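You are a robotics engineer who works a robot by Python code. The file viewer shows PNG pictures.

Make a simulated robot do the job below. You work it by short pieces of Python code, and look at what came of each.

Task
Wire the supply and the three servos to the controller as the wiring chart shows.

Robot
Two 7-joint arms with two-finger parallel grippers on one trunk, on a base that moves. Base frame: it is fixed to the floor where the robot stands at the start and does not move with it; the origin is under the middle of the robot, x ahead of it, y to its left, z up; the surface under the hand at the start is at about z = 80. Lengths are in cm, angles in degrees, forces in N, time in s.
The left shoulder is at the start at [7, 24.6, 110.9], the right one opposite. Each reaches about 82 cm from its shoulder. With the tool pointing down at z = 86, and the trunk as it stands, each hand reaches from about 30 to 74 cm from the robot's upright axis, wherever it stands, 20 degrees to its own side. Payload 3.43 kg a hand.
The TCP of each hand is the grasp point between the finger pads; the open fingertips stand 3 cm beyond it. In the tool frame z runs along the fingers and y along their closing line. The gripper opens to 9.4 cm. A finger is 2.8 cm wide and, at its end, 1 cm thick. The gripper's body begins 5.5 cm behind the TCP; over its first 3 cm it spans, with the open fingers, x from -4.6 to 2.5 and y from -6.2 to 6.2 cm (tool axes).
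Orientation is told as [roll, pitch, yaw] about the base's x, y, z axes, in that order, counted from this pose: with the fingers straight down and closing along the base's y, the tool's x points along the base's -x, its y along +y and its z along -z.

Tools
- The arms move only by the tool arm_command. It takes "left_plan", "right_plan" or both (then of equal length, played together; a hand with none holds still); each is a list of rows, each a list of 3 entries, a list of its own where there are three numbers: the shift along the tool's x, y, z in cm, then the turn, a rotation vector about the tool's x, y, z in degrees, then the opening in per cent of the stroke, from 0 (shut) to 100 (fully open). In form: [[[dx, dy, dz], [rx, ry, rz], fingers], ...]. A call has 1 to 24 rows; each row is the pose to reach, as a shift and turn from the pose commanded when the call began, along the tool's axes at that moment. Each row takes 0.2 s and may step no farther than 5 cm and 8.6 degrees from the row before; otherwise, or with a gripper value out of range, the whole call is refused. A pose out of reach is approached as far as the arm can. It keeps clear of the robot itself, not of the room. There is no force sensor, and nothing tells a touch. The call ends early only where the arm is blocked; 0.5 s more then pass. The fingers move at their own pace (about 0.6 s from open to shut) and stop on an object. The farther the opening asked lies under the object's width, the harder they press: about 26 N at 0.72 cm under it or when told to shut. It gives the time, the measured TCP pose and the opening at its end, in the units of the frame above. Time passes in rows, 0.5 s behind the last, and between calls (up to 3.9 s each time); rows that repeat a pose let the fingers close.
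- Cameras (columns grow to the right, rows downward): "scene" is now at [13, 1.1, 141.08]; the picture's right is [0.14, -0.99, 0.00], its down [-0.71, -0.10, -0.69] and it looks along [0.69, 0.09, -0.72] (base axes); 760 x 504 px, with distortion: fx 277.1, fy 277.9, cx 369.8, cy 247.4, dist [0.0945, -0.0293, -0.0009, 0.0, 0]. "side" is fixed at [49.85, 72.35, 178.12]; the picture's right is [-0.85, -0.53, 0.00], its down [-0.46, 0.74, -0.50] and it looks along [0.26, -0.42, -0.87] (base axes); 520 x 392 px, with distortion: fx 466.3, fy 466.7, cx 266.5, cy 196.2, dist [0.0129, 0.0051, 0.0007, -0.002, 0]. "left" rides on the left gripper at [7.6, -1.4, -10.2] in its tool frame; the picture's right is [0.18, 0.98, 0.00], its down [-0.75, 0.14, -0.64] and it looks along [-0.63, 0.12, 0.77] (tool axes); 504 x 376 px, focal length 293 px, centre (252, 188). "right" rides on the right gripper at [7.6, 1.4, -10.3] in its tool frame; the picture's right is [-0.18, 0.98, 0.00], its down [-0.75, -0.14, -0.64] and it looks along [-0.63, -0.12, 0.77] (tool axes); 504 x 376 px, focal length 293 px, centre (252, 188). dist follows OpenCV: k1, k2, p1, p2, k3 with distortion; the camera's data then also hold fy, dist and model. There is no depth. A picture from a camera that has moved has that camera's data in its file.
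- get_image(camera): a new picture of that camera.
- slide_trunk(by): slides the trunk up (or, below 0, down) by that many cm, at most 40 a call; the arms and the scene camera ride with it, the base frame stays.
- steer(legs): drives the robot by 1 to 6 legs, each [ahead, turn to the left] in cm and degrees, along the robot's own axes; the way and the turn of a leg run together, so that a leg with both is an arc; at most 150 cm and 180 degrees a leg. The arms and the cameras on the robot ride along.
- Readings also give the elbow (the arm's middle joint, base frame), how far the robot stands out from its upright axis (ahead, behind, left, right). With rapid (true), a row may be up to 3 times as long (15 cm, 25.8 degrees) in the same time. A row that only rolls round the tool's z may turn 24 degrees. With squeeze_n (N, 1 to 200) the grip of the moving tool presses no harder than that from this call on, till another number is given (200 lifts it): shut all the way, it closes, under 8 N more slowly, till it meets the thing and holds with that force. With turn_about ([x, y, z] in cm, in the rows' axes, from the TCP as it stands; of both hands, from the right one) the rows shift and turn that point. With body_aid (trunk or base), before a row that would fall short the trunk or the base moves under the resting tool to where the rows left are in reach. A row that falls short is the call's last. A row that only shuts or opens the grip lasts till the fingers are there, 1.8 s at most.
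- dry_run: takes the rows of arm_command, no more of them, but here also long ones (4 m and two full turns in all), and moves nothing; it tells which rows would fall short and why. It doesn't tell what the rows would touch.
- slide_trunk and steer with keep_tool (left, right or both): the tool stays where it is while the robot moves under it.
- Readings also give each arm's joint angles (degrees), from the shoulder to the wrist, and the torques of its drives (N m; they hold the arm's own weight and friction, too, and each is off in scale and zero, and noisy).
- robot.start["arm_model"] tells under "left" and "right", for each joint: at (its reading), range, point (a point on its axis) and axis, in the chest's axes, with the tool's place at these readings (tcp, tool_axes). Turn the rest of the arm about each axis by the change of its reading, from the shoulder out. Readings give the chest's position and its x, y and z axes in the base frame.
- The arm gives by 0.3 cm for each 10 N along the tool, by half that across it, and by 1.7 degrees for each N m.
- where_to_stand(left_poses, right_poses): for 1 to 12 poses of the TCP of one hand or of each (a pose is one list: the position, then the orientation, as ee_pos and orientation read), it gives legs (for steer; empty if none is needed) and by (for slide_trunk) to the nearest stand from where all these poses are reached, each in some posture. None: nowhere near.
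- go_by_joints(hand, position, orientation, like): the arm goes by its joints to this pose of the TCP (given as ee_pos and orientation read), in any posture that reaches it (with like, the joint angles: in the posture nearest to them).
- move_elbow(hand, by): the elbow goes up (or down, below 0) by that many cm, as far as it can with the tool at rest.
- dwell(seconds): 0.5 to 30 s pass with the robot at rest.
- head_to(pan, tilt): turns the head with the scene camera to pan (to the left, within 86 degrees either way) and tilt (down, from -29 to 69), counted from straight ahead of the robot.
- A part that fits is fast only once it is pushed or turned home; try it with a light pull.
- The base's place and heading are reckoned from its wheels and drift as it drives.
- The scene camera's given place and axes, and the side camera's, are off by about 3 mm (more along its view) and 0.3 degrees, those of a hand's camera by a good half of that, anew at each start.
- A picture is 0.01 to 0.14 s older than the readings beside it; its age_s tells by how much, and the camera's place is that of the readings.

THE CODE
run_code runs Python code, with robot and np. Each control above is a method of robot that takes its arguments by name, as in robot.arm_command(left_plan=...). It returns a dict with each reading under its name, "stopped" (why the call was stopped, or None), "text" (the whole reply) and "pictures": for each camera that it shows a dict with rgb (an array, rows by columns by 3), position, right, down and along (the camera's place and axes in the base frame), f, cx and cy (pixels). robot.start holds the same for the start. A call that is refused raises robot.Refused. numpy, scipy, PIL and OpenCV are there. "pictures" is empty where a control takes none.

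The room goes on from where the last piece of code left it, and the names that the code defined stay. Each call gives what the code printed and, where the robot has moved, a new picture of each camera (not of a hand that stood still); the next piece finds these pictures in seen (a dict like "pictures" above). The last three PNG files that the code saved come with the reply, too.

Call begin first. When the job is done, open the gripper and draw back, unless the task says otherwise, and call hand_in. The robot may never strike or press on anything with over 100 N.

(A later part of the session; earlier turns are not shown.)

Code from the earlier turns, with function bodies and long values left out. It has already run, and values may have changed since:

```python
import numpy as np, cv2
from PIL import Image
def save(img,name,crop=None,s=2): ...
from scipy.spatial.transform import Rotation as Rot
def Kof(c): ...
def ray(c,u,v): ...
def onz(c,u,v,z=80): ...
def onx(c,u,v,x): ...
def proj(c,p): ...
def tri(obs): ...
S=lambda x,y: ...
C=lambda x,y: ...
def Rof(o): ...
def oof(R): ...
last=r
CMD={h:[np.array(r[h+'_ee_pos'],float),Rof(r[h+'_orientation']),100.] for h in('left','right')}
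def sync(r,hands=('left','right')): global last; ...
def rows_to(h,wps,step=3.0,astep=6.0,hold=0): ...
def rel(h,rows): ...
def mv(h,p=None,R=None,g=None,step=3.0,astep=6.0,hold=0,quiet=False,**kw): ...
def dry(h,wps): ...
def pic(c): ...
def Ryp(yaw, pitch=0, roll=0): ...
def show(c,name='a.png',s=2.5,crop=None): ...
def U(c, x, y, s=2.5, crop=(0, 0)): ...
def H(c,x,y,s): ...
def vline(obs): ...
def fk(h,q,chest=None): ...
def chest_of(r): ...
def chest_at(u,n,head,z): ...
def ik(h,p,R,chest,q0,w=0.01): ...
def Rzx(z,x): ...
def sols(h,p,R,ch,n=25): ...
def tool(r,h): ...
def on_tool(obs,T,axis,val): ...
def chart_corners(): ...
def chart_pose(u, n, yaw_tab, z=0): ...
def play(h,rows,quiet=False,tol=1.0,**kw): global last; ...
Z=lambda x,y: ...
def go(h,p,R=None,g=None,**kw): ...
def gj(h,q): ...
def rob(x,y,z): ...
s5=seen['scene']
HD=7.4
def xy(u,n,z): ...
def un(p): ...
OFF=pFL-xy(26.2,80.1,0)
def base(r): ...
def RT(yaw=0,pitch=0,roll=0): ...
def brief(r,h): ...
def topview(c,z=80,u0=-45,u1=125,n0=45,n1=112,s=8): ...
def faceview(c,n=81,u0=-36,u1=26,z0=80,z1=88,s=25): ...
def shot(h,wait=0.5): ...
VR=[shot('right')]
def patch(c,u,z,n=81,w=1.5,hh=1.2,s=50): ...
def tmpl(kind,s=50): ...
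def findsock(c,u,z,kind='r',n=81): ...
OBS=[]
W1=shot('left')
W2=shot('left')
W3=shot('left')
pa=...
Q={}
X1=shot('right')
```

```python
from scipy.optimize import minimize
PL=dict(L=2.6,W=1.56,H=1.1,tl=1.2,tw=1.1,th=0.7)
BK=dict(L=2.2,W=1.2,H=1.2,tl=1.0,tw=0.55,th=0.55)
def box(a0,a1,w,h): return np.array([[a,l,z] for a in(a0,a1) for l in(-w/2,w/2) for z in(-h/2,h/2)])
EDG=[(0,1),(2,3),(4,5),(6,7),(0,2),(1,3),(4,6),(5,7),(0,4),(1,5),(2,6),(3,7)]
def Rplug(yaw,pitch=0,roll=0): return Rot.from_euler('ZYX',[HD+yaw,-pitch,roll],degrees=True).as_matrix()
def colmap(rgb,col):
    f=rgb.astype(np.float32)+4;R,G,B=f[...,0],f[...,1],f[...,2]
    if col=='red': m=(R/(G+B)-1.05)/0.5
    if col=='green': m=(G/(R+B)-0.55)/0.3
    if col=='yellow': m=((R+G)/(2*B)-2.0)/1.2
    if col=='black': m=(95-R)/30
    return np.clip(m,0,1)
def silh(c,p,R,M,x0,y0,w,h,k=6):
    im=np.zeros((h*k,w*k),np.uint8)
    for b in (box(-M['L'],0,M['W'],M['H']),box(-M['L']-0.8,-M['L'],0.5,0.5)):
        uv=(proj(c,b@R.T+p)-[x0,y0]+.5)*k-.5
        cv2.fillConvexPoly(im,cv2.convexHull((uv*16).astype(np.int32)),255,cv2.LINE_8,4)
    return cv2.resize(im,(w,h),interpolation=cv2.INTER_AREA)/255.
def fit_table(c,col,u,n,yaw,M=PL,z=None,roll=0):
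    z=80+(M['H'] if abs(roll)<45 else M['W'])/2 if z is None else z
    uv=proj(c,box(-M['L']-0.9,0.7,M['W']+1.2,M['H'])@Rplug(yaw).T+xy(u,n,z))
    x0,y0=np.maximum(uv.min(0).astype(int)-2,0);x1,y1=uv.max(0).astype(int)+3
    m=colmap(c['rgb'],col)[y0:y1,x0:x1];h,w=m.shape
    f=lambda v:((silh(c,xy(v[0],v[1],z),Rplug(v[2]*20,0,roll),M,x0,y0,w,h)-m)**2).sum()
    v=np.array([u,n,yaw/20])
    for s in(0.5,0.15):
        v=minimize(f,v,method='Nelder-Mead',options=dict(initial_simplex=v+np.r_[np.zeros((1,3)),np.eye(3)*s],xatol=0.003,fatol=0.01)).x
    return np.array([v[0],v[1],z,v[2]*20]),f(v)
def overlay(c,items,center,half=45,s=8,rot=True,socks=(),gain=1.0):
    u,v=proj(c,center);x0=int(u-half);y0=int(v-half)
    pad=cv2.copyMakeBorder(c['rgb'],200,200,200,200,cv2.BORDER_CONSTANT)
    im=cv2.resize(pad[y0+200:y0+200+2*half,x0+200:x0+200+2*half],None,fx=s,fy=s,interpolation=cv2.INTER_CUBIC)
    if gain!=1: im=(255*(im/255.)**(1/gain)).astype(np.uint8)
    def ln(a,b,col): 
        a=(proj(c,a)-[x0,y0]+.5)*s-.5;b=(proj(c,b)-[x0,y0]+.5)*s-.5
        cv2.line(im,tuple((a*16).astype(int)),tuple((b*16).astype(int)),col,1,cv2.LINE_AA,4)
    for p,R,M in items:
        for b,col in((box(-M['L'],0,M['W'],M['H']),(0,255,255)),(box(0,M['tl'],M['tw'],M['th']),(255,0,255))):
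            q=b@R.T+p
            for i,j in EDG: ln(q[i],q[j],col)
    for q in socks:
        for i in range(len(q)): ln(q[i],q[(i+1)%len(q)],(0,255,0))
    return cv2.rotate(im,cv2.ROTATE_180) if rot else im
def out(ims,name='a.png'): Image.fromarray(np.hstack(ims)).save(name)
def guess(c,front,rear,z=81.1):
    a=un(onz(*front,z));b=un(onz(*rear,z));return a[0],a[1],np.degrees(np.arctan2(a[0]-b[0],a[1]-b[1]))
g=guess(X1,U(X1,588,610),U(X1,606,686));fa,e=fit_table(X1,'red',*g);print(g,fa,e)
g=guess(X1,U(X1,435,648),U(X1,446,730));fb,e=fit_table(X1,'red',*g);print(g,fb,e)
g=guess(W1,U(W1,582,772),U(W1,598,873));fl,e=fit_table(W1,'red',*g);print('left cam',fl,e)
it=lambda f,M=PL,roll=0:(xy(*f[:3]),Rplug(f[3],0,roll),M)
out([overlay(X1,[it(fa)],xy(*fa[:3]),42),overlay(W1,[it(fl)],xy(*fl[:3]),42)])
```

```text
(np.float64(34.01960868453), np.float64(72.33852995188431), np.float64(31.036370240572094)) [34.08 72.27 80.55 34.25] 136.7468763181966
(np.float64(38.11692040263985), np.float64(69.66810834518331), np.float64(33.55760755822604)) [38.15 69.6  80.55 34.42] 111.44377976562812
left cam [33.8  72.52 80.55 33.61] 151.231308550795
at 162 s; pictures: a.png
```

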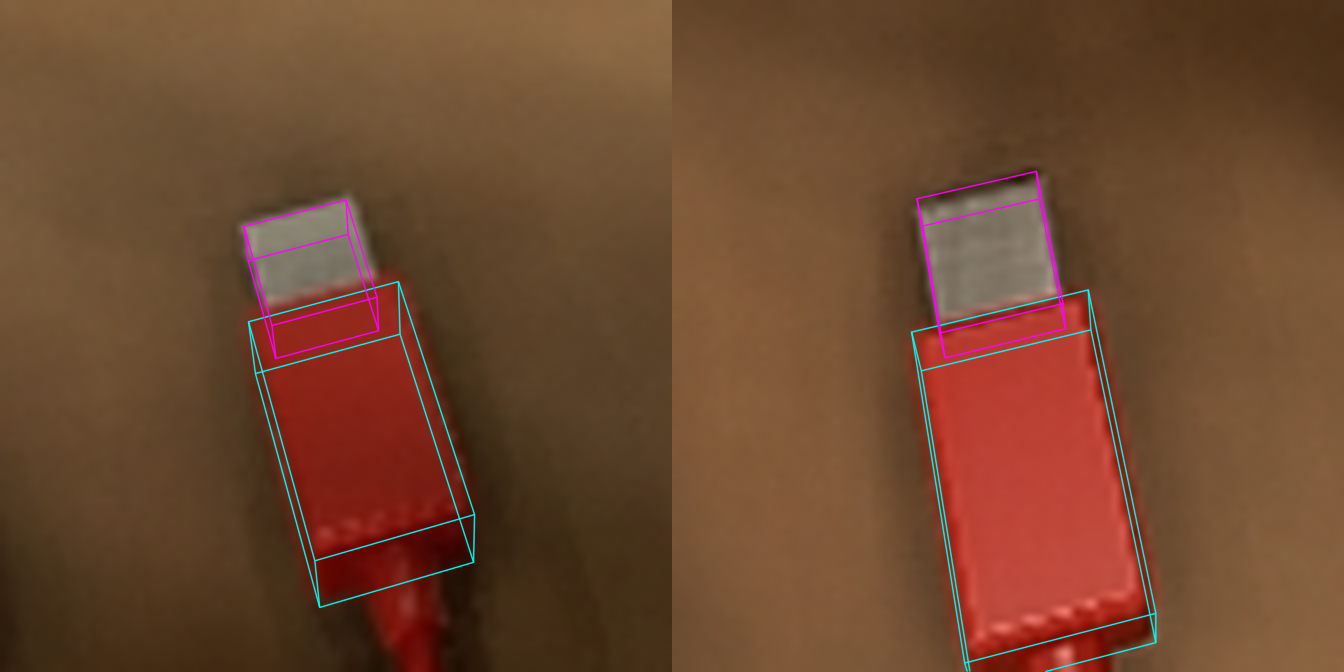

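```python
def grasp_pose(f,back=1.75,z=83.2):
    p=xy(f[0],f[1],z)-back*Rplug(f[3])[:,0];return p,RT(f[3],0)
p,R=grasp_pose(fa)
r=go('right',p+[0,0,3.0],R,34,step=1.5,hold=1)
X2=shot('right');fa2,e=fit_table(X2,'red',fa[0],fa[1],fa[3]);print(fa2,e)
out([overlay(X2,[it(fa2)],xy(*fa[:3]),70,5)])
```

```text
right t 164.1 unz [33.21 70.7  85.94] ori [-0.2, 0.3, 41.8] gap 3.21 elbow [  5.  62. 120.] q [ 94. -18.  57.  64. -50. -72.  64.] None
[34.   72.19 80.55 36.15] 760.4868417326045
at 165 s; pictures: scene, right, side, a.png
```

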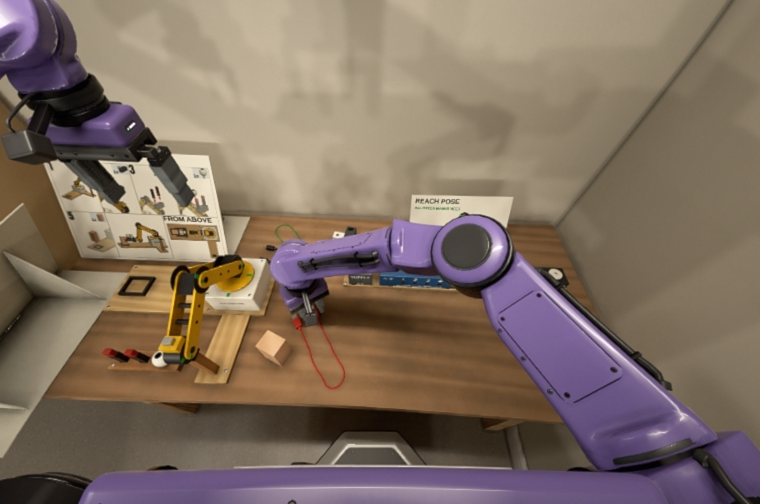

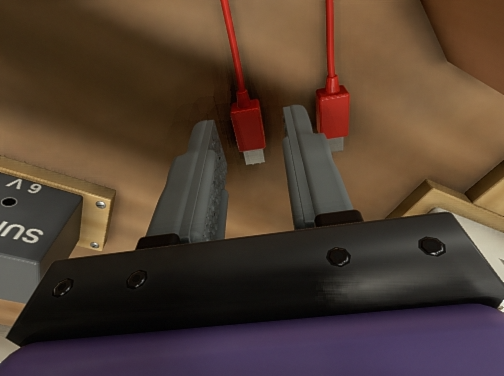

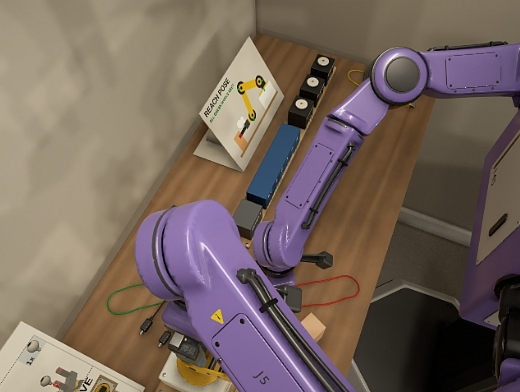

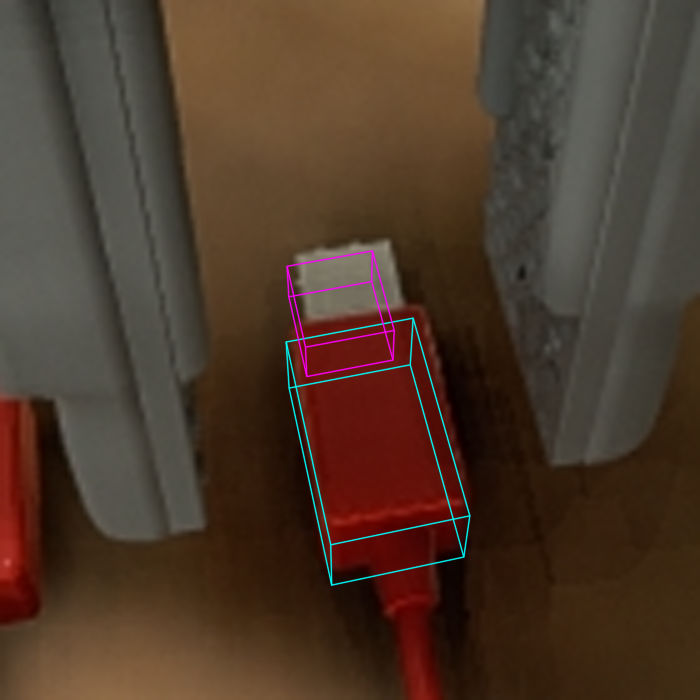

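```python
def meas(h): return np.array(last[h+'_ee_pos'],float),Rof(last[h+'_orientation'])
def to_meas(h,p,R=None,g=None,step=0.7,**kw):
    # move so that the *measured* pose becomes p,R
    pm,Rm=meas(h);pc,Rc,_=CMD[h]
    Rn=Rc if R is None else Rc@(Rm.T@R)
    return mv(h,pc+(p-pm),Rn,g,step=step,**kw)
r=to_meas('right',p+[0,0,0.8],None,30)
r=to_meas('right',p,None,30,step=0.4)
print(r['right_joint torques'])
r=mv('right',None,None,0,hold=3)
G1=shot('right',0);Tg=meas('right')
r=mv('right',CMD['right'][0]+[0,0,3.5],step=1.0)
G2=shot('right')
out([cv2.resize(cv2.rotate(g['rgb'][60:240,170:350],cv2.ROTATE_180),None,fx=4,fy=4,interpolation=cv2.INTER_CUBIC) for g in(G1,G2)])
```

```text
right t 165.6 unz [33.12 70.91 84.15] ori [-0.2, 0.3, 41.7] gap 2.8 elbow [  5.  62. 119.] q [ 91. -19.  55.  62. -51. -71.  63.] None
right t 166.5 unz [32.91 70.8  83.37] ori [-0.1, 0.3, 41.7] gap 2.8 elbow [  5.  62. 119.] q [ 90. -19.  54.  61. -51. -70.  62.] None
[15.49, 0.14, 4.73, -2.8, -0.08, 0.09, 0.29]
right t 167.6 unz [32.93 70.81 83.34] ori [-0.1, 0.3, 41.7] gap 1.49 elbow [  5.  62. 118.] q [ 90. -20.  54.  61. -51. -70.  62.] None
right t 168.9 unz [33.   70.9  86.67] ori [-0.1, 0.3, 41.7] gap 1.49 elbow [  4.  62. 121.] q [ 94. -18.  57.  65. -50. -73.  65.] None
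at 169 s; pictures: scene, right, side, a.png
```

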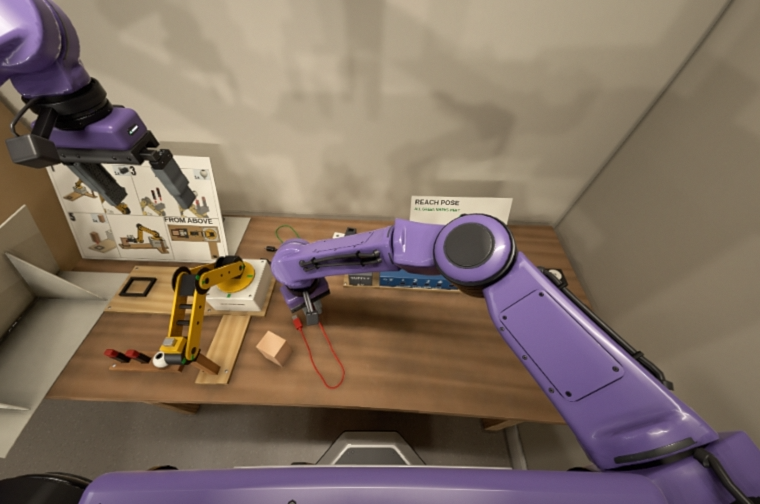

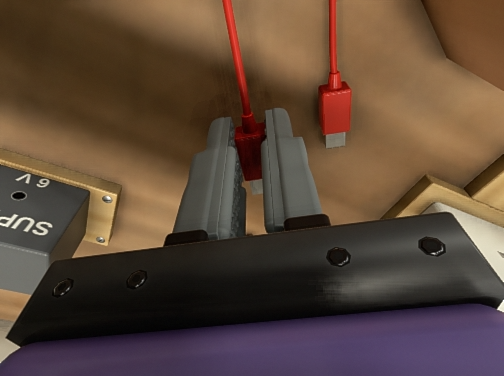

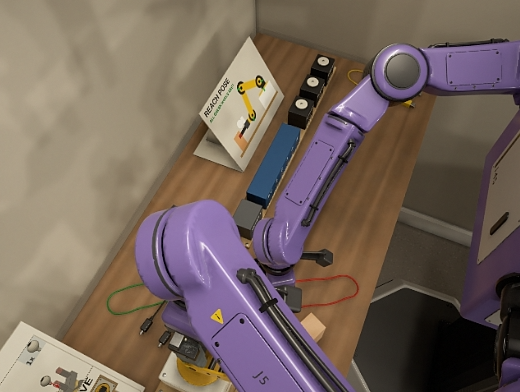

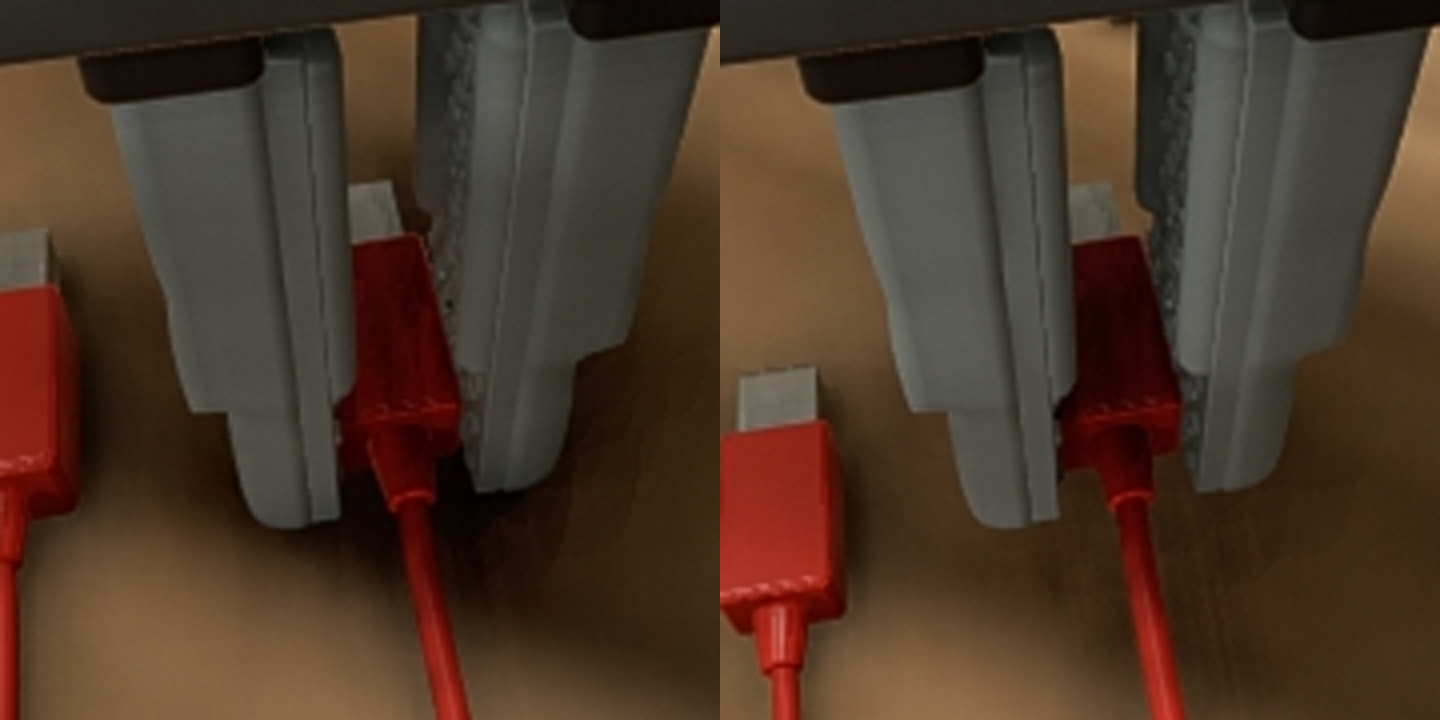

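```python
SK={'6V':[14.08,80.1,83.42],'1':[10.02,80.05,83.43],'2':[6.7,80.0,83.45],'3':[3.42,80.0,83.45],'4':[0.15,80.0,83.45],'5':[-3.13,80.0,83.45],'SH':[-12.15,80.0,83.43],'EL':[-20.35,80.03,83.42],'WR':[-28.64,80.1,83.35],'SUP':[21.9,80.1,83.4]}
r=go('right',xy(20,72,87),RT(15,0),step=2)
r=go('right',xy(-5,73,87),RT(0,0),step=2)
r=go('right',xy(-20.35,74.5,86.3),RT(0,0),step=2)
print(r['stands out'])
```

```text
right t 171.4 unz [20.01 72.1  86.76] ori [0.0, 0.1, 22.5] gap 1.49 elbow [ -6.  65. 126.] q [104.   2.  49.  91. -57. -60.  81.] None
right t 174.6 unz [-4.94 72.87 86.79] ori [-0.1, 0.0, 7.4] gap 1.49 elbow [-24.  58. 129.] q [118.  40.  30. 112. -68. -52.  74.] None
right t 176.7 unz [-20.3   74.52  86.14] ori [-0.1, 0.0, 7.4] gap 1.49 elbow [-32.  51. 127.] q [123.  60.  22. 104. -66. -58.  49.] None
[51.4, 27.2, 56.1, 56.9]
at 177 s; pictures: scene, right, side
```

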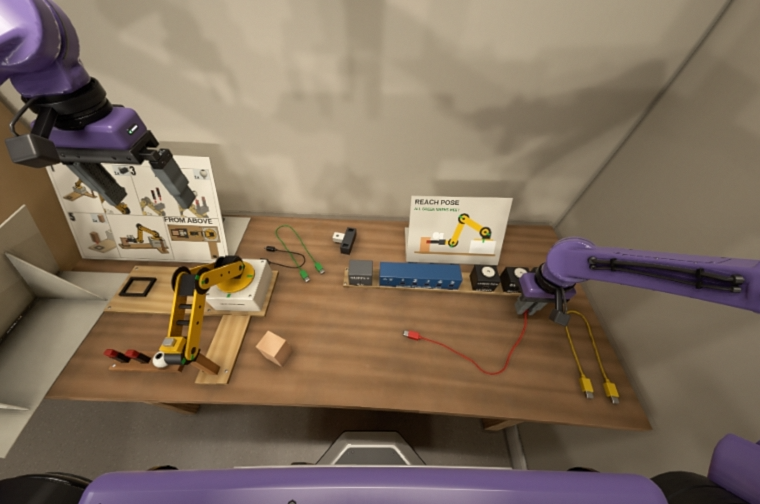

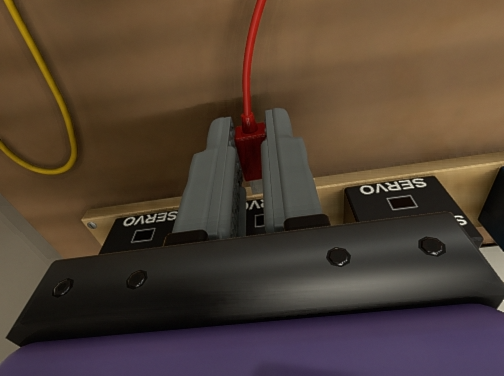

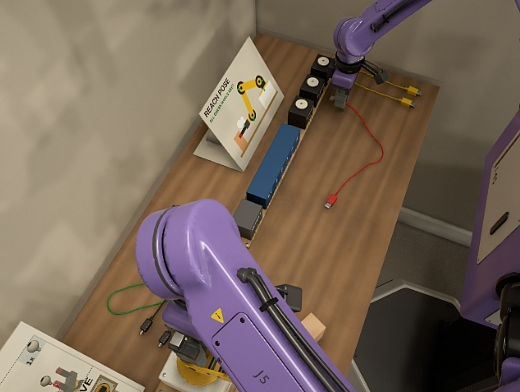

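```python
CAMT={'left':np.array([7.6,-1.4,-10.2]),'right':np.array([7.6,1.4,-10.3])}
def view_pose(h,tgt,az,dist=22,zc=89,pitch=50,dyaw=0):
    a=np.radians(az);c=xy(tgt[0]-dist*np.sin(a),tgt[1]-dist*np.cos(a),zc)
    R=RT(az+dyaw,pitch);return c-R@CAMT[h],R
p,R=view_pose('left',[-20.35,79],-63,23,89,50,0)
print(un(p),un(p-19*R[:,2]))
print(dry('left',[(xy(35,70,112),RT(0,0),0),(xy(15,68,100),RT(-35,20),0),(p+[0,0,5],R,0),(p,R,0)])['text'])
```

```text
[-10.54  75.57  88.27] [  2.43  68.96 100.48]
every row is in reach
at 177 s; pictures: scene, side
```

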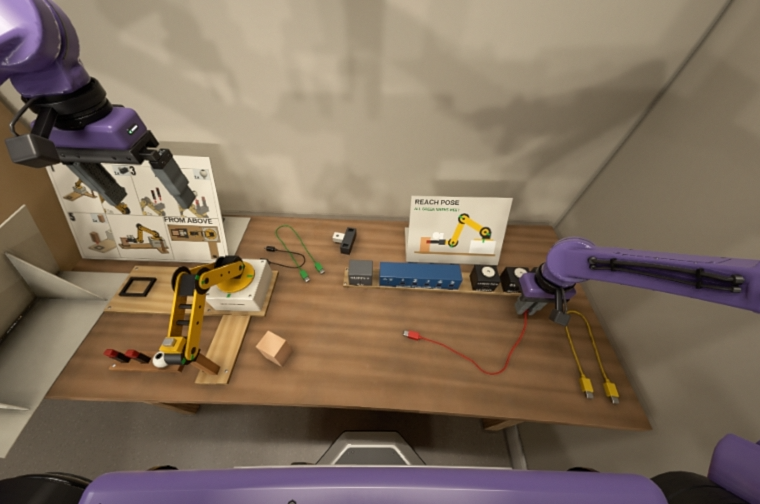

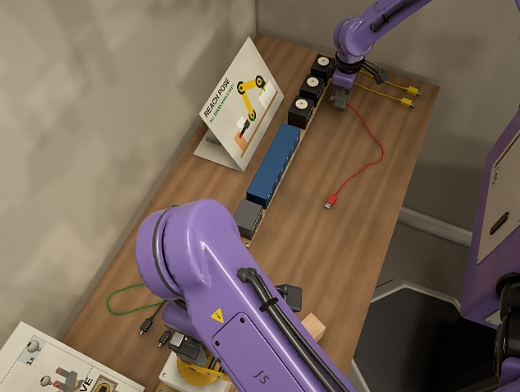

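```python
r=go('left',xy(35,72,114),RT(0,0),0)
r=go('left',xy(15,68,100),RT(-35,20),0)
r=go('left',p+[0,0,4]+xy(3,-2,0)-OFF,R,0)
r=go('left',p,R,0,step=1.5)
A=shot('left');B=shot('right',0)
show(A,'a.png')
```

```text
left t 178.7 unz [ 34.96  72.17 113.93] ori [-0.2, 0.0, 7.5] gap 0.0 elbow [ 59.  49. 138.] q [142.  40.  51. 110. -27. -93.  78.] None
left t 181.0 unz [ 14.98  68.08 100.04] ori [-0.1, -20.3, -27.6] gap 0.0 elbow [ 48.  59. 134.] q [121.  16.  60. 120. -77. -57.  81.] None
left t 183.4 unz [-7.71 73.53 92.38] ori [0.1, -50.0, -55.9] gap 0.0 elbow [ 35.  62. 120.] q [  91.  -10.   62.   81. -128.  -27.   71.] None
left t 184.7 unz [-10.69  75.67  88.53] ori [0.1, -50.0, -55.8] gap 0.0 elbow [ 30.  61. 117.] q [  86.  -19.   58.   64. -122.  -19.   61.] None
at 185 s; pictures: scene, left, side, a.png
```

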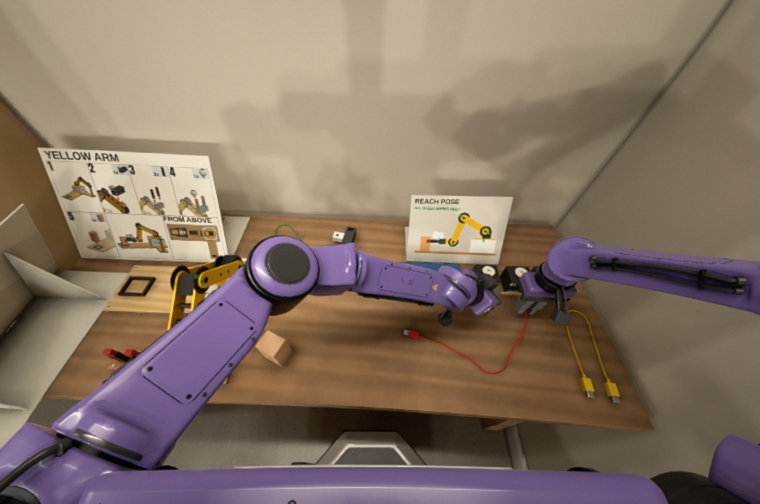

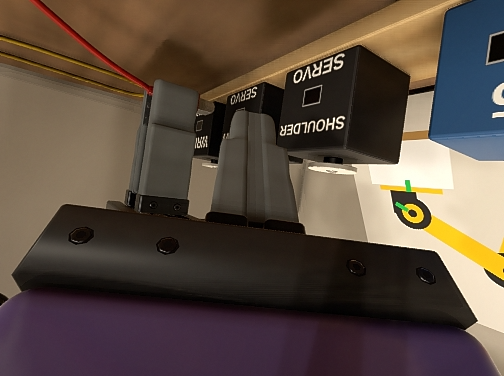

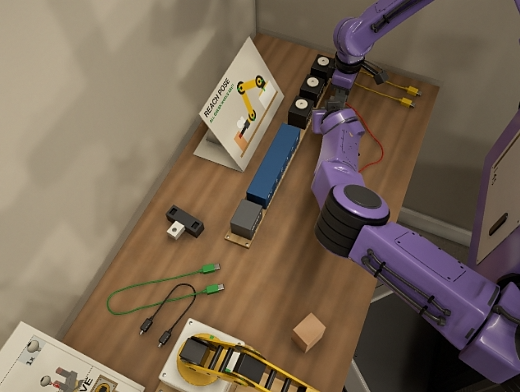

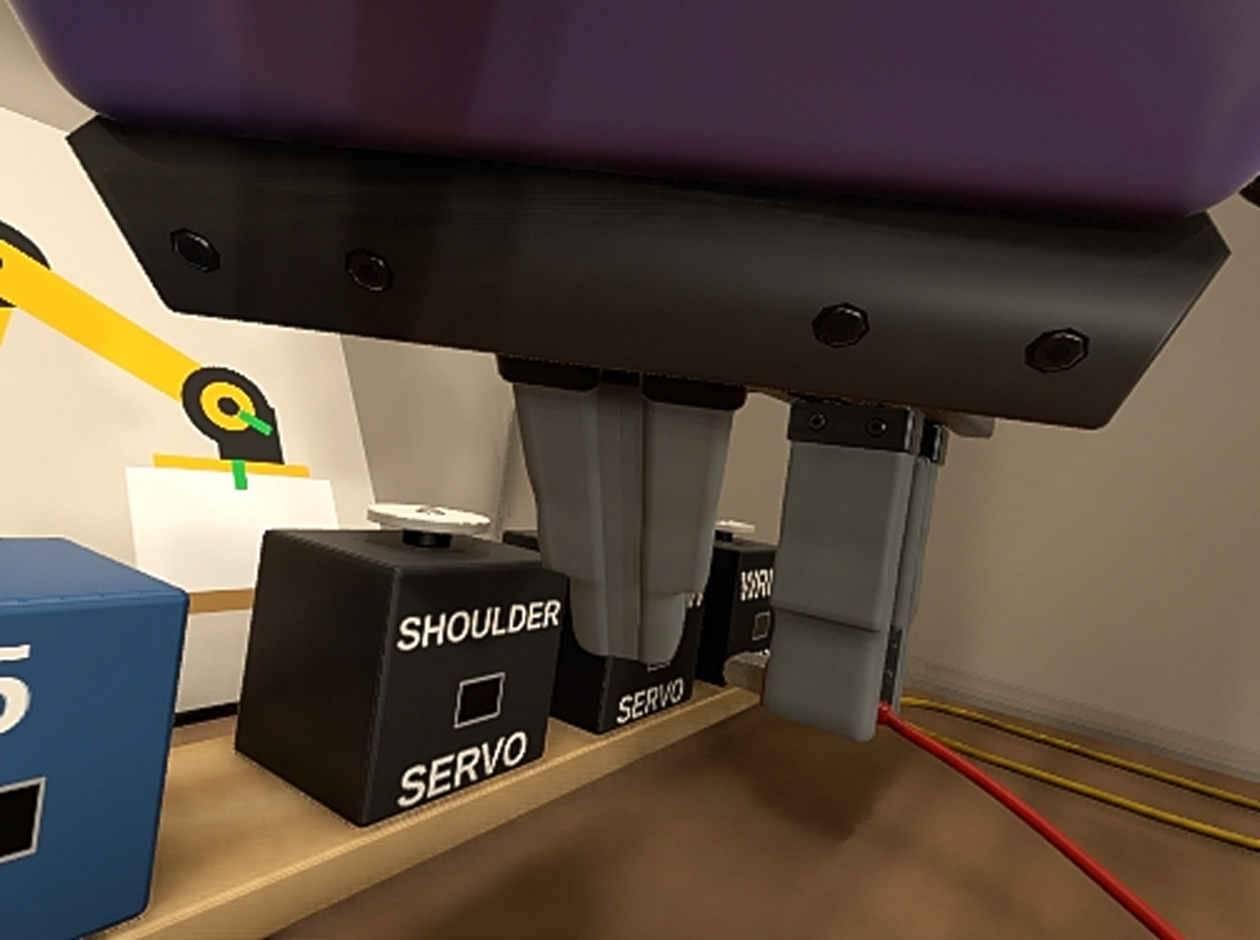

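```python
p,R=view_pose('left',[-20.35,79],-66,22,88.5,46,-19)
print(un(p))
r=go('left',p,R,0,step=1.5,astep=4)
r=to_meas('right',xy(-20.35,76.0,86.15),RT(0,0))
def sock_poly(k,S=None):
    u,n,z=SK[k] if S is None else S
    if k in('6V','SUP'): return [xy(u+0.35*np.cos(t),n,z+0.35*np.sin(t)) for t in np.linspace(0,2*np.pi,16,endpoint=False)]
    return [xy(u+a*0.645,n,z+b*0.455) for a,b in((1,1),(1,-1),(-1,-1),(-1,1))]
Rpt=np.array([[-1,0,0],[0,1,0],[0,0,-1.]])  # plug axes in tool frame
HOLD=dict(o=np.array([-1.8,0,2.74]),R=Rpt,M=PL)
def held(h):
    p,R=meas(h);return p+R@HOLD['o'],R@HOLD['R'],HOLD['M']
def look2(h,k,half=42,gain=1.5,ov=True):
    o='left' if h=='right' else 'right'
    global last
    last=robot.dwell(seconds=0.5)
    A=pic(o);B=pic(h);H_=held(h);c=H_[0]+H_[1][:,0]*1.3
    top=[overlay(x,[],c,half,8,gain=gain) for x in(A,B)]
    bot=[overlay(x,[H_],c,half,8,socks=[sock_poly(k)],gain=gain) for x in(A,B)]
    Image.fromarray(np.vstack([np.hstack(top),np.hstack(bot)])).save('a.png')
    print('tip (model)',un(H_[0]+H_[1][:,0]*H_[2]['tl']),'socket',SK[k])
    org=[(int(proj(x,c)[0]-half),int(proj(x,c)[1]-half),half) for x in(A,B)]
    return A,B,org
A,B,org=look2('right','EL')
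```

```text
[-12.7   72.55  86.88]
left t 186.9 unz [-12.76  72.69  87.02] ori [-0.1, -46.0, -77.4] gap 0.0 elbow [ 29.  59. 112.] q [ 73. -21.  69.  50. -63. -29. -22.] None
right t 187.9 unz [-20.3   76.08  86.19] ori [-0.1, 0.0, 7.4] gap 1.49 elbow [-31.  53. 127.] q [119.  58.  25. 100. -64. -58.  47.] None
tip (model) [-20.33  79.06  83.44] socket [-20.35, 80.03, 83.42]
at 188 s; pictures: scene, right, left, side, a.png
```

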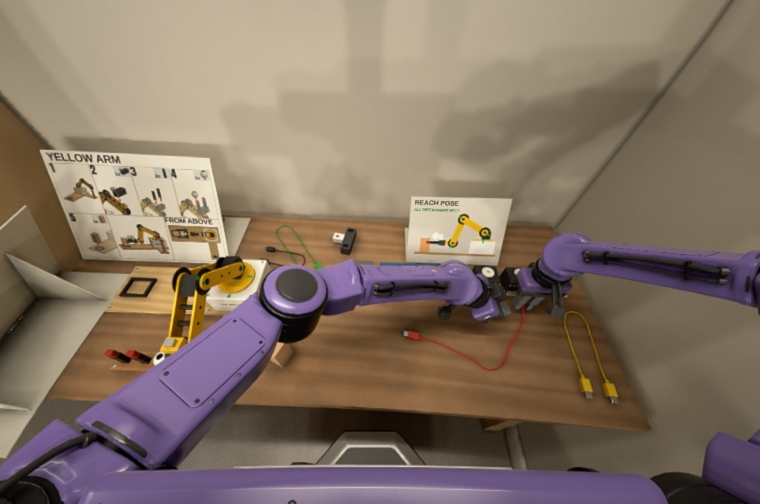

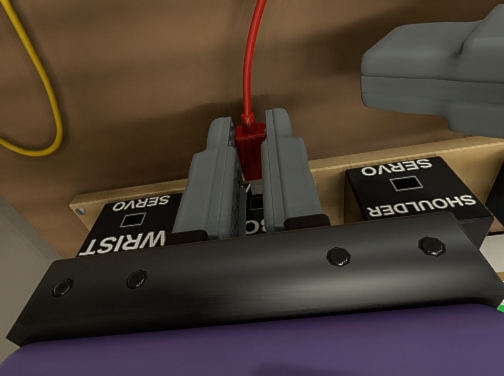

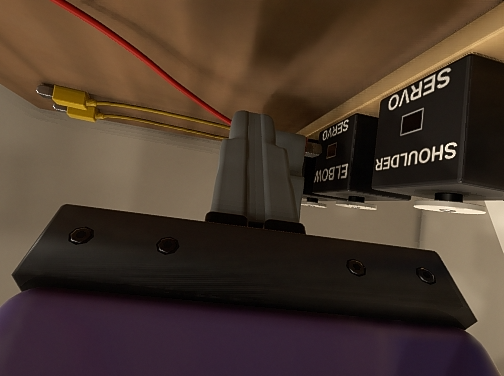

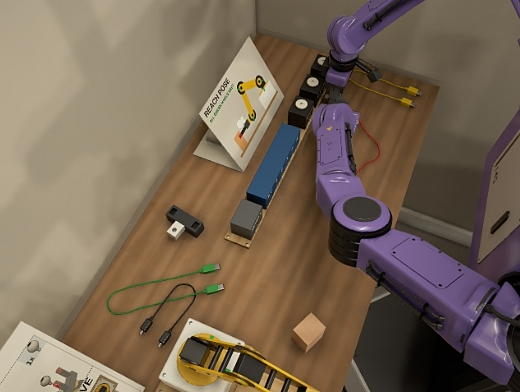

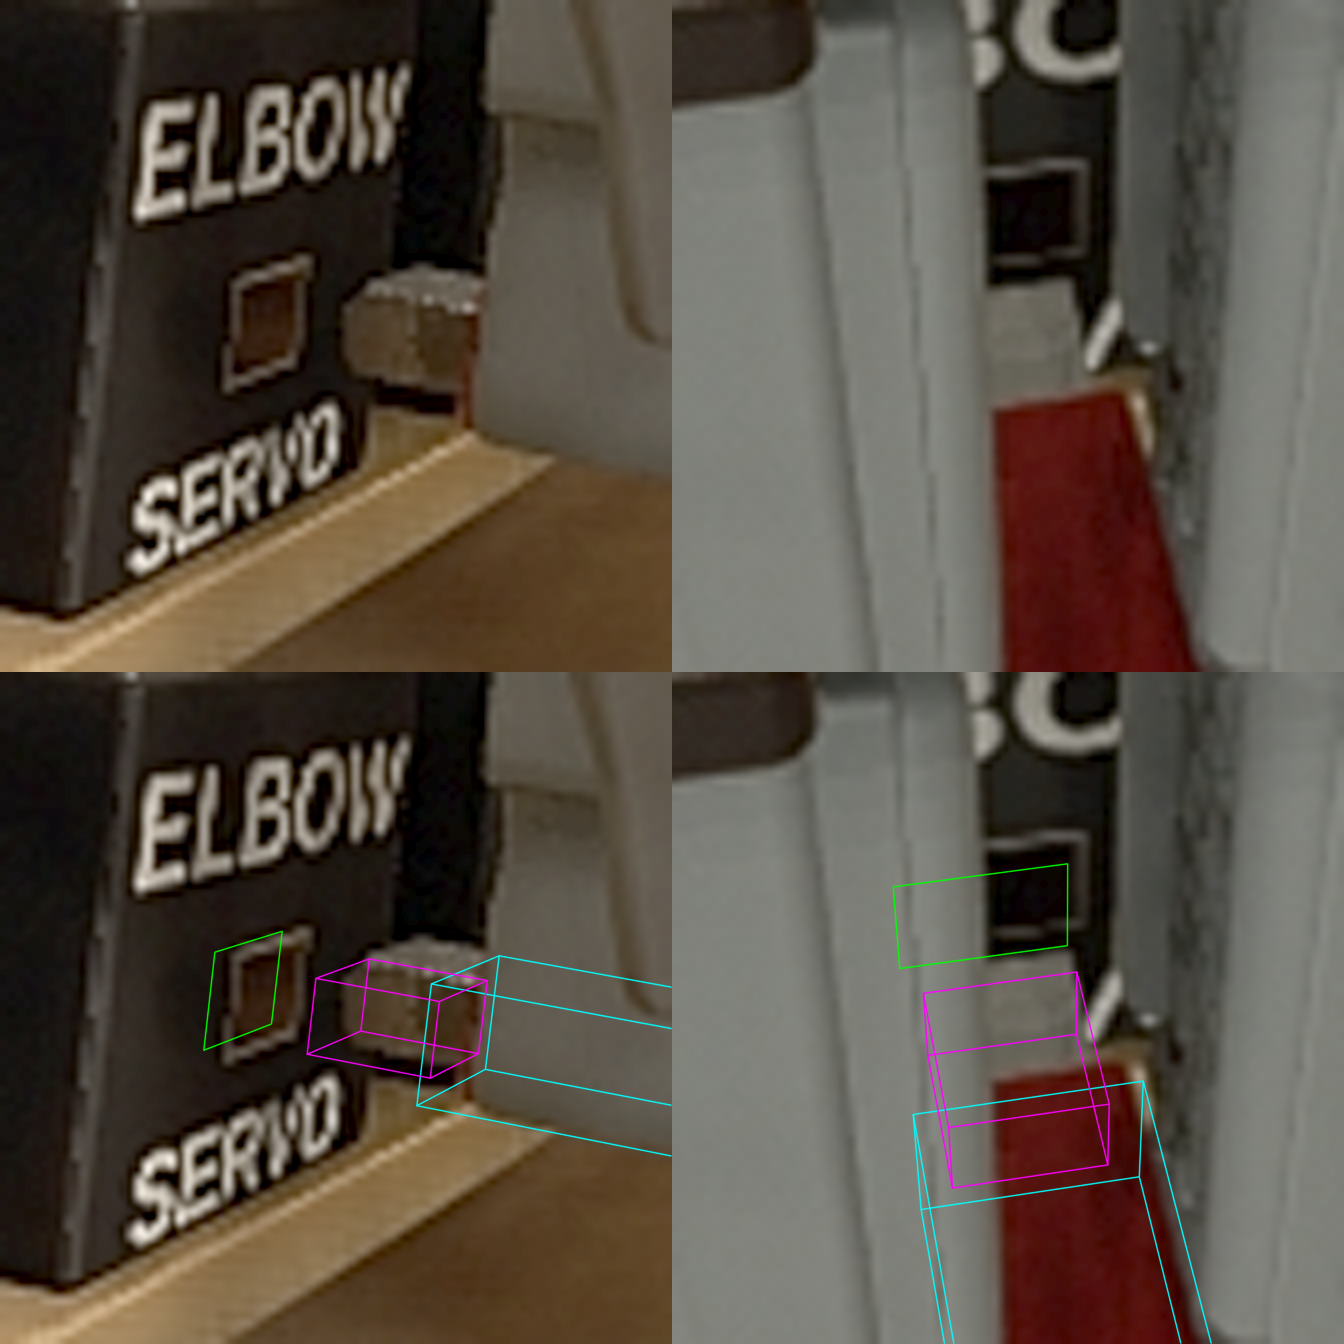

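```python
acc=[]
for i,k,uv in OBS:
    if k in('1','2','3','4','5') and i<3:
        c=VR[i];o,d=ray(c,*uv);oo=un(o);dd=un(o+d)-oo;q=oo+dd*(79.95-oo[1])/dd[1]
        im,us,zs=patch(c,q[0],q[2],79.95,1.2,1.0,100);acc.append(im.astype(float))
m=np.mean(acc,0);g=m.mean(2)
pr=g[80:120].mean(0);pc=g[:,90:150].mean(1)
print('rim x',(np.argmax(pr[:120])-120)/100,(np.argmax(pr[120:]))/100,'rim z',(np.argmax(pc[30:100])+30-100)/100,np.argmax(pc[100:170])/100)
print(pr[40:70].round(0));print(pc[40:70].round(0))
save(m.astype(np.uint8),'b.png',None,3)
show(B,'a.png',10,(200,165,310,275))
```

```text
rim x -0.68 0.68 rim z -0.49 0.49
[ 60.  60.  61.  63.  66.  72.  79.  87.  96. 105. 112. 117. 119. 117. 111. 101.  89.  76.  62.  49.  38.  28.  20.  13.   8.   5.   3.   2.   2.
   2.]
[ 64.  66.  69.  73.  79.  87.  95. 104. 112. 119. 123. 125. 124. 119. 111. 101.  89.  76.  63.  51.  40.  31.  22.  16.  11.   7.   5.   3.   2.
   1.]
at 188 s; pictures: b.png, a.png
```

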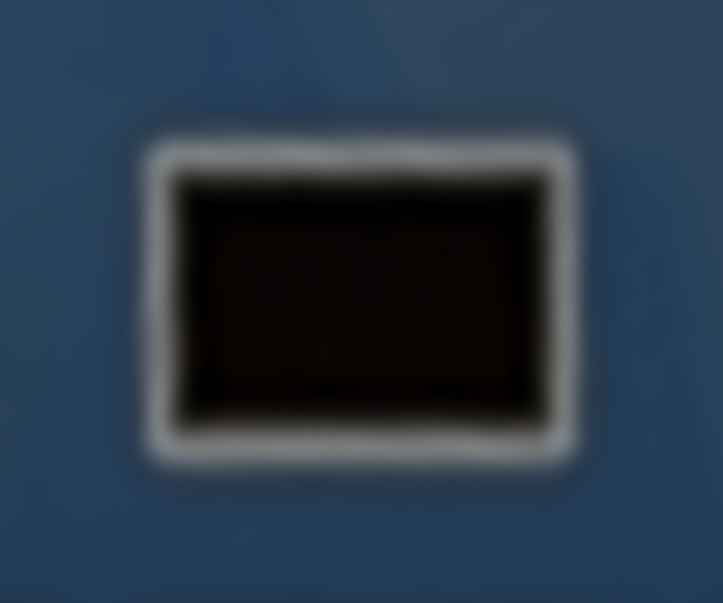

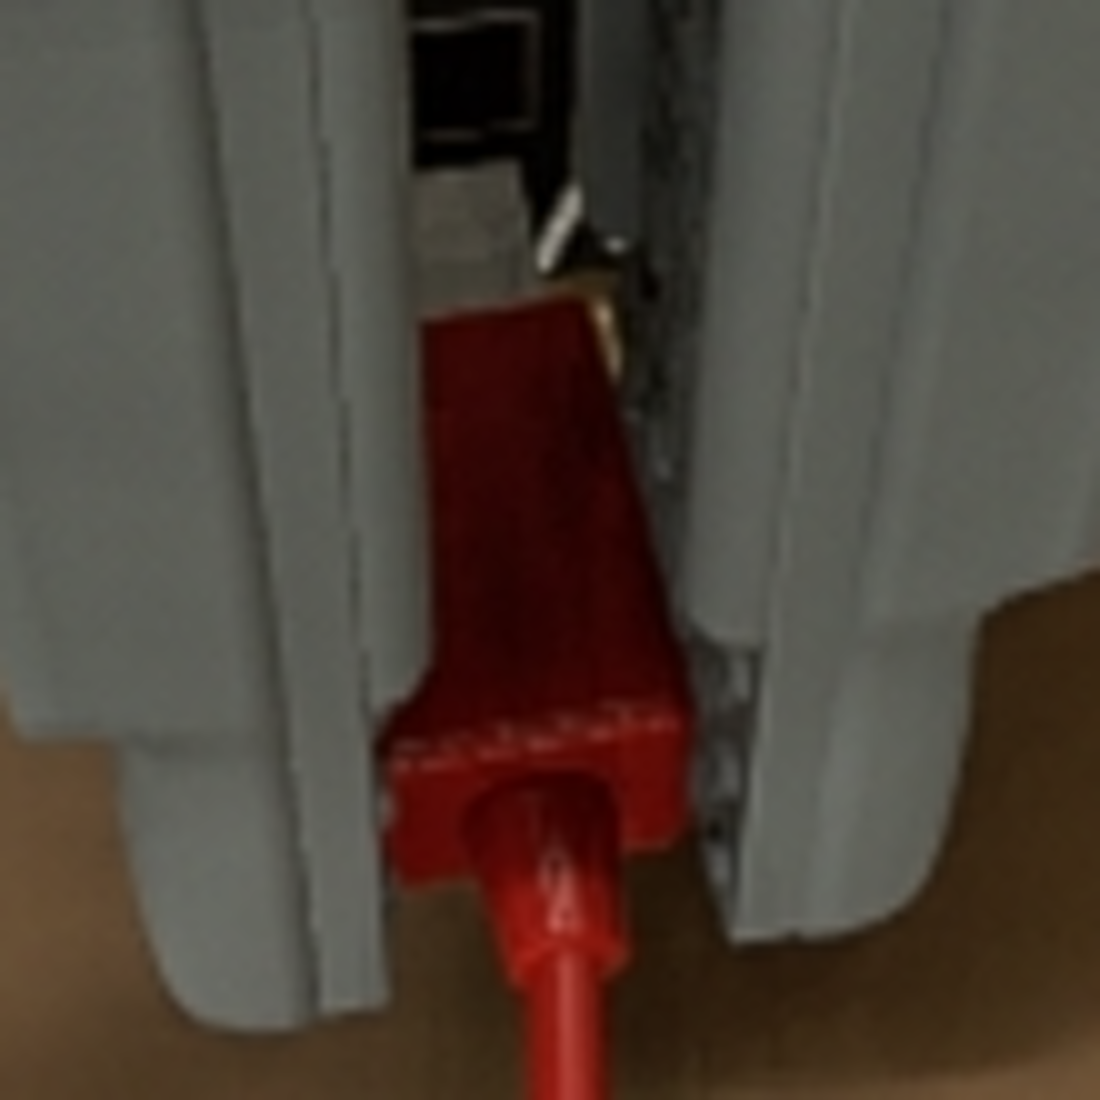

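```python
def PX(c,o,x,y):
    x0,y0,half=o;S=2*half*8
    x=x%S;y=y%S
    return (c,x0+(S-1-x+.5)/8-.5,y0+(S-1-y+.5)/8-.5)
def on_un(obs,axis,val):
    o,d=ray(*obs);oo=un(o);dd=un(o+d)-oo;return oo+dd*(val-oo[axis])/dd[axis]
sA=on_un(PX(A,org[0],266,320),1,80.03);print('socket by A',sA)
for nm,p in dict(top=(350,297),bot=(346,368),rear_top=(470,312),rear_bot=(462,390)).items(): print(nm,on_un(PX(A,org[0],*p),0,sA[0]+0.55)-sA)
sB=on_un(PX(B,org[1],1087,208),1,80.03)+[0.68,0,0];print('socket by B',sB)
for n in (78.9,79.0,79.1): print(n,on_un(PX(B,org[1],1072,277),1,n)-sB,on_un(PX(B,org[1],1122,390),1,n-1.2)-sB)
T=meas('right')
UU_=lambda x,y:U(B,x,y,10,(200,165))
print('fingertips',on_tool(UU_(387,1001),T,2,3.0),on_tool(UU_(734,942),T,2,3.0))
print('rear top',on_tool(UU_(388,765),T,2,2.1),on_tool(UU_(692,712),T,2,2.1),'front',on_tool(UU_(584,297),T,2,2.1),'tip',on_tool(UU_(517,158),T,2,2.3))
```

```text
socket by A [-20.82  80.03  83.3 ]
top [ 0.55 -1.07  0.5 ]
bot [ 0.55 -1.12 -0.16]
rear_top [ 0.55 -2.25  0.57]
rear_bot [ 0.55 -2.27 -0.15]
socket by B [-20.47  80.03  83.67]
78.9 [-0.36 -1.13  0.56] [-0.46 -2.33  0.76]
79.0 [-0.37 -1.03  0.44] [-0.49 -2.23  0.64]
79.1 [-0.39 -0.93  0.33] [-0.51 -2.13  0.51]
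fingertips [1.46 0.96 3.  ] [ 1.47 -0.76  3.  ]
rear top [0.7 0.8 2.1] [ 0.68 -0.68  2.1 ] front [-1.92 -0.67  2.1 ] tip [-3.13 -0.53  2.3 ]
at 188 s; pictures: none, as the robot has not moved
```

```python
def dv(du,dn,dz): return xy(du,dn,dz)-OFF
def nudge(h,du,dn,dz,step=0.3,**kw): return mv(h,CMD[h][0]+dv(du,dn,dz),step=step,**kw)
PL.update(W=1.52,H=1.15,tw=1.18,th=0.78)
HOLD['o']=np.array([-1.9,0.06,2.68])
def sock_poly(k,S=None):
    u,n,z=SK[k] if S is None else S
    if k in('6V','SUP'): return [xy(u+0.36*np.cos(t),n,z+0.36*np.sin(t)) for t in np.linspace(0,2*np.pi,16,endpoint=False)]
    return [xy(u+a*0.68,n,z+b*0.49) for a,b in((1,1),(1,-1),(-1,-1),(-1,1))]
r=nudge('right',-0.22,0.6,-0.19)
def look2(h,k,half=28,gain=1.5,s=12):
    o='left' if h=='right' else 'right'
    global last,A,B,org
    last=robot.dwell(seconds=0.5)
    A=pic(o);B=pic(h);H_=held(h);c=H_[0]+H_[1][:,0]*0.9
    cs=[c+dv(0,0.3,0),c]
    top=[overlay(x,[],cc,half,s,gain=gain) for x,cc in zip((A,B),cs)]
    im=np.hstack(top)
    for i in range(0,im.shape[1],96): cv2.line(im,(i,0),(i,6),(255,255,0),1)
    Image.fromarray(im).save('a.png')
    print('TCP',un(meas(h)[0]),last[h+'_orientation'],'tip (model)',un(H_[0]+H_[1][:,0]*H_[2]['tl']),'gap',last[h+'_finger_gap'],'tq',last[h+'_joint torques'])
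    org=[(int(proj(x,cc)[0]-half),int(proj(x,cc)[1]-half),half,s) for x,cc in zip((A,B),cs)]
def PX(c,o,x,y):
    x0,y0,half,s=o;S=2*half*s
    x=x%S;y=y%S
    return (c,x0+(S-1-x+.5)/s-.5,y0+(S-1-y+.5)/s-.5)
look2('right','EL')
```

```text
right t 189.3 unz [-20.54  76.74  85.94] ori [-0.1, 0.0, 7.4] gap 1.49 elbow [-31.  53. 126.] q [118.  58.  26.  99. -63. -57.  46.] None
TCP [-20.54  76.75  85.97] [-0.1, 0.0, 7.4] tip (model) [-20.48  79.85  83.29] gap 1.49 tq [14.84, -4.06, 5.26, -1.31, -0.03, 0.07, 0.3]
at 190 s; pictures: scene, right, side, a.png
```

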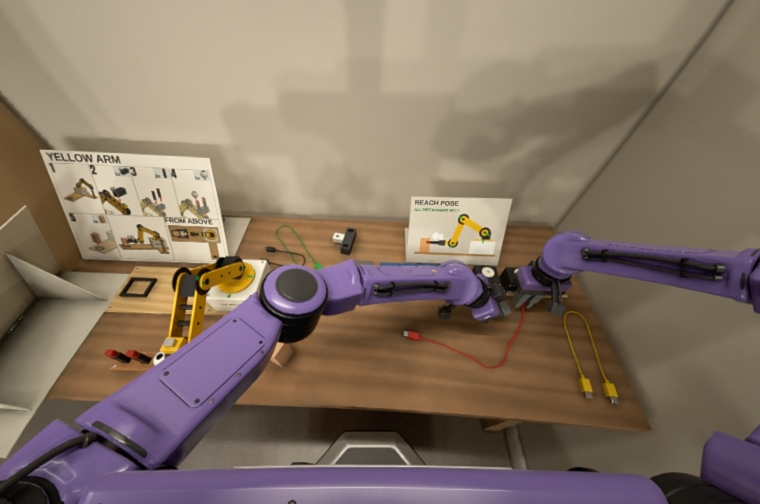

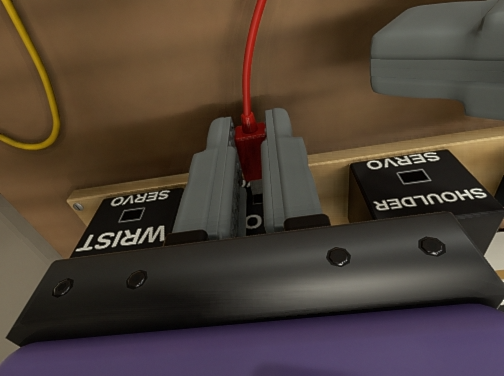

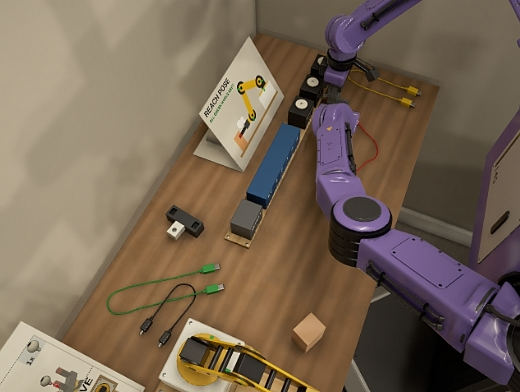

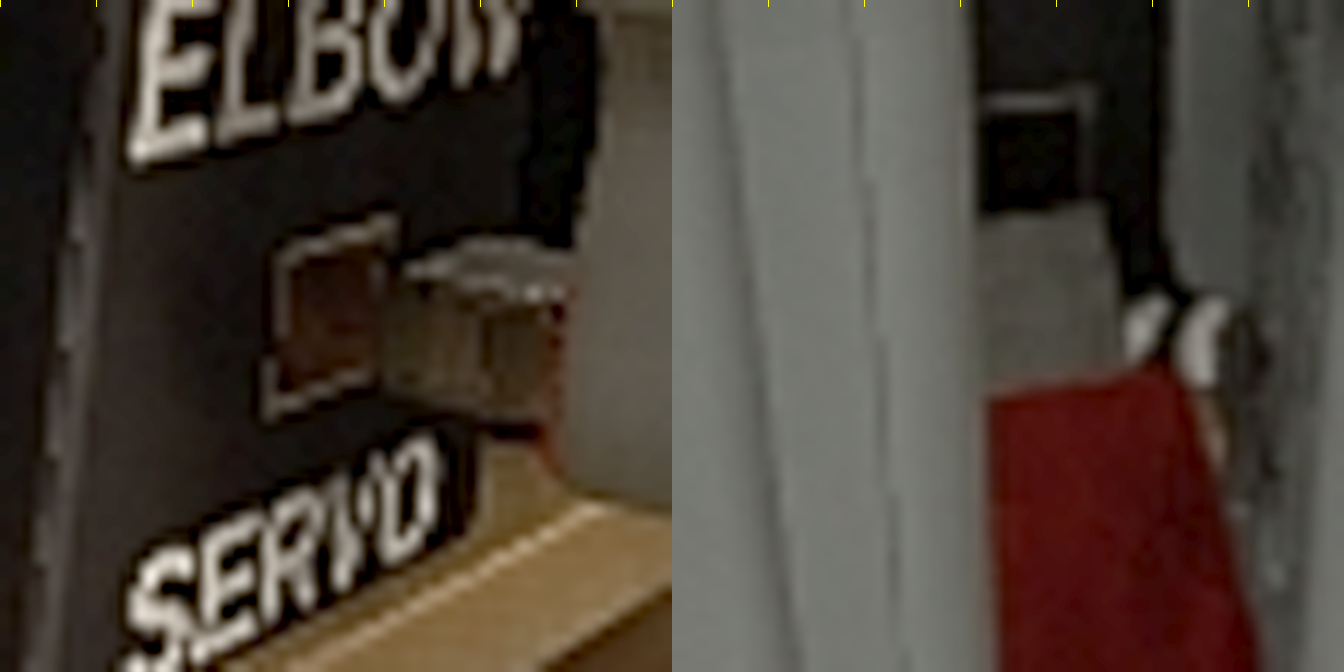

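```python
def relA(sc_,pts,side,n=80.03):
    s=on_un(PX(A,org[0],*sc_),1,n)
    for p in pts: print('A',p,on_un(PX(A,org[0],*p),0,s[0]+side)-s)
def relB(corner,off,pts,gap,n=80.03):
    s=on_un(PX(B,org[1],*corner),1,n)-np.array([off[0],0,off[1]]);print('socket by B',s)
    for p,dn in pts: print('B',p,on_un(PX(B,org[1],*p),1,n-gap-dn)-s)
relA((331,316),[(388,283),(385,385),(550,308),(540,428)],0.59)
relB((1090,94),(-0.68,0.49),[((1104,199),0),((1172,368),1.2)],0.5)
```

```text
A (388, 283) [ 0.59 -0.64  0.43]
A (385, 385) [ 0.59 -0.7  -0.21]
A (550, 308) [ 0.59 -1.72  0.46]
A (540, 428) [ 0.59 -1.75 -0.29]
socket by B [-20.36  80.03  83.82]
B (1104, 199) [-0.65 -0.5   0.32]
B (1172, 368) [-0.73 -1.7   0.54]
at 190 s; pictures: none, as the robot has not moved
```

```python
r=nudge('right',0.05,0.25,-0.07,step=0.15)
r=nudge('right',0,0.75,0,step=0.15)
look2('right','EL')
```

```text
right t 190.5 unz [-20.49  76.94  86.05] ori [-0.1, 0.0, 7.4] gap 1.49 elbow [-31.  53. 126.] q [118.  57.  26.  98. -62. -57.  46.] None
right t 191.9 unz [-20.55  77.57  86.02] ori [-0.1, 0.2, 7.5] gap 1.49 elbow [-30.  54. 126.] q [117.  56.  27.  96. -61. -58.  44.] None
TCP [-20.56  77.59  86.02] [-0.1, 0.2, 7.6] tip (model) [-20.49  80.68  83.33] gap 1.49 tq [16.32, -3.33, 6.7, -3.73, -0.32, 0.33, 0.4]
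at 192 s; pictures: scene, right, side, a.png
```

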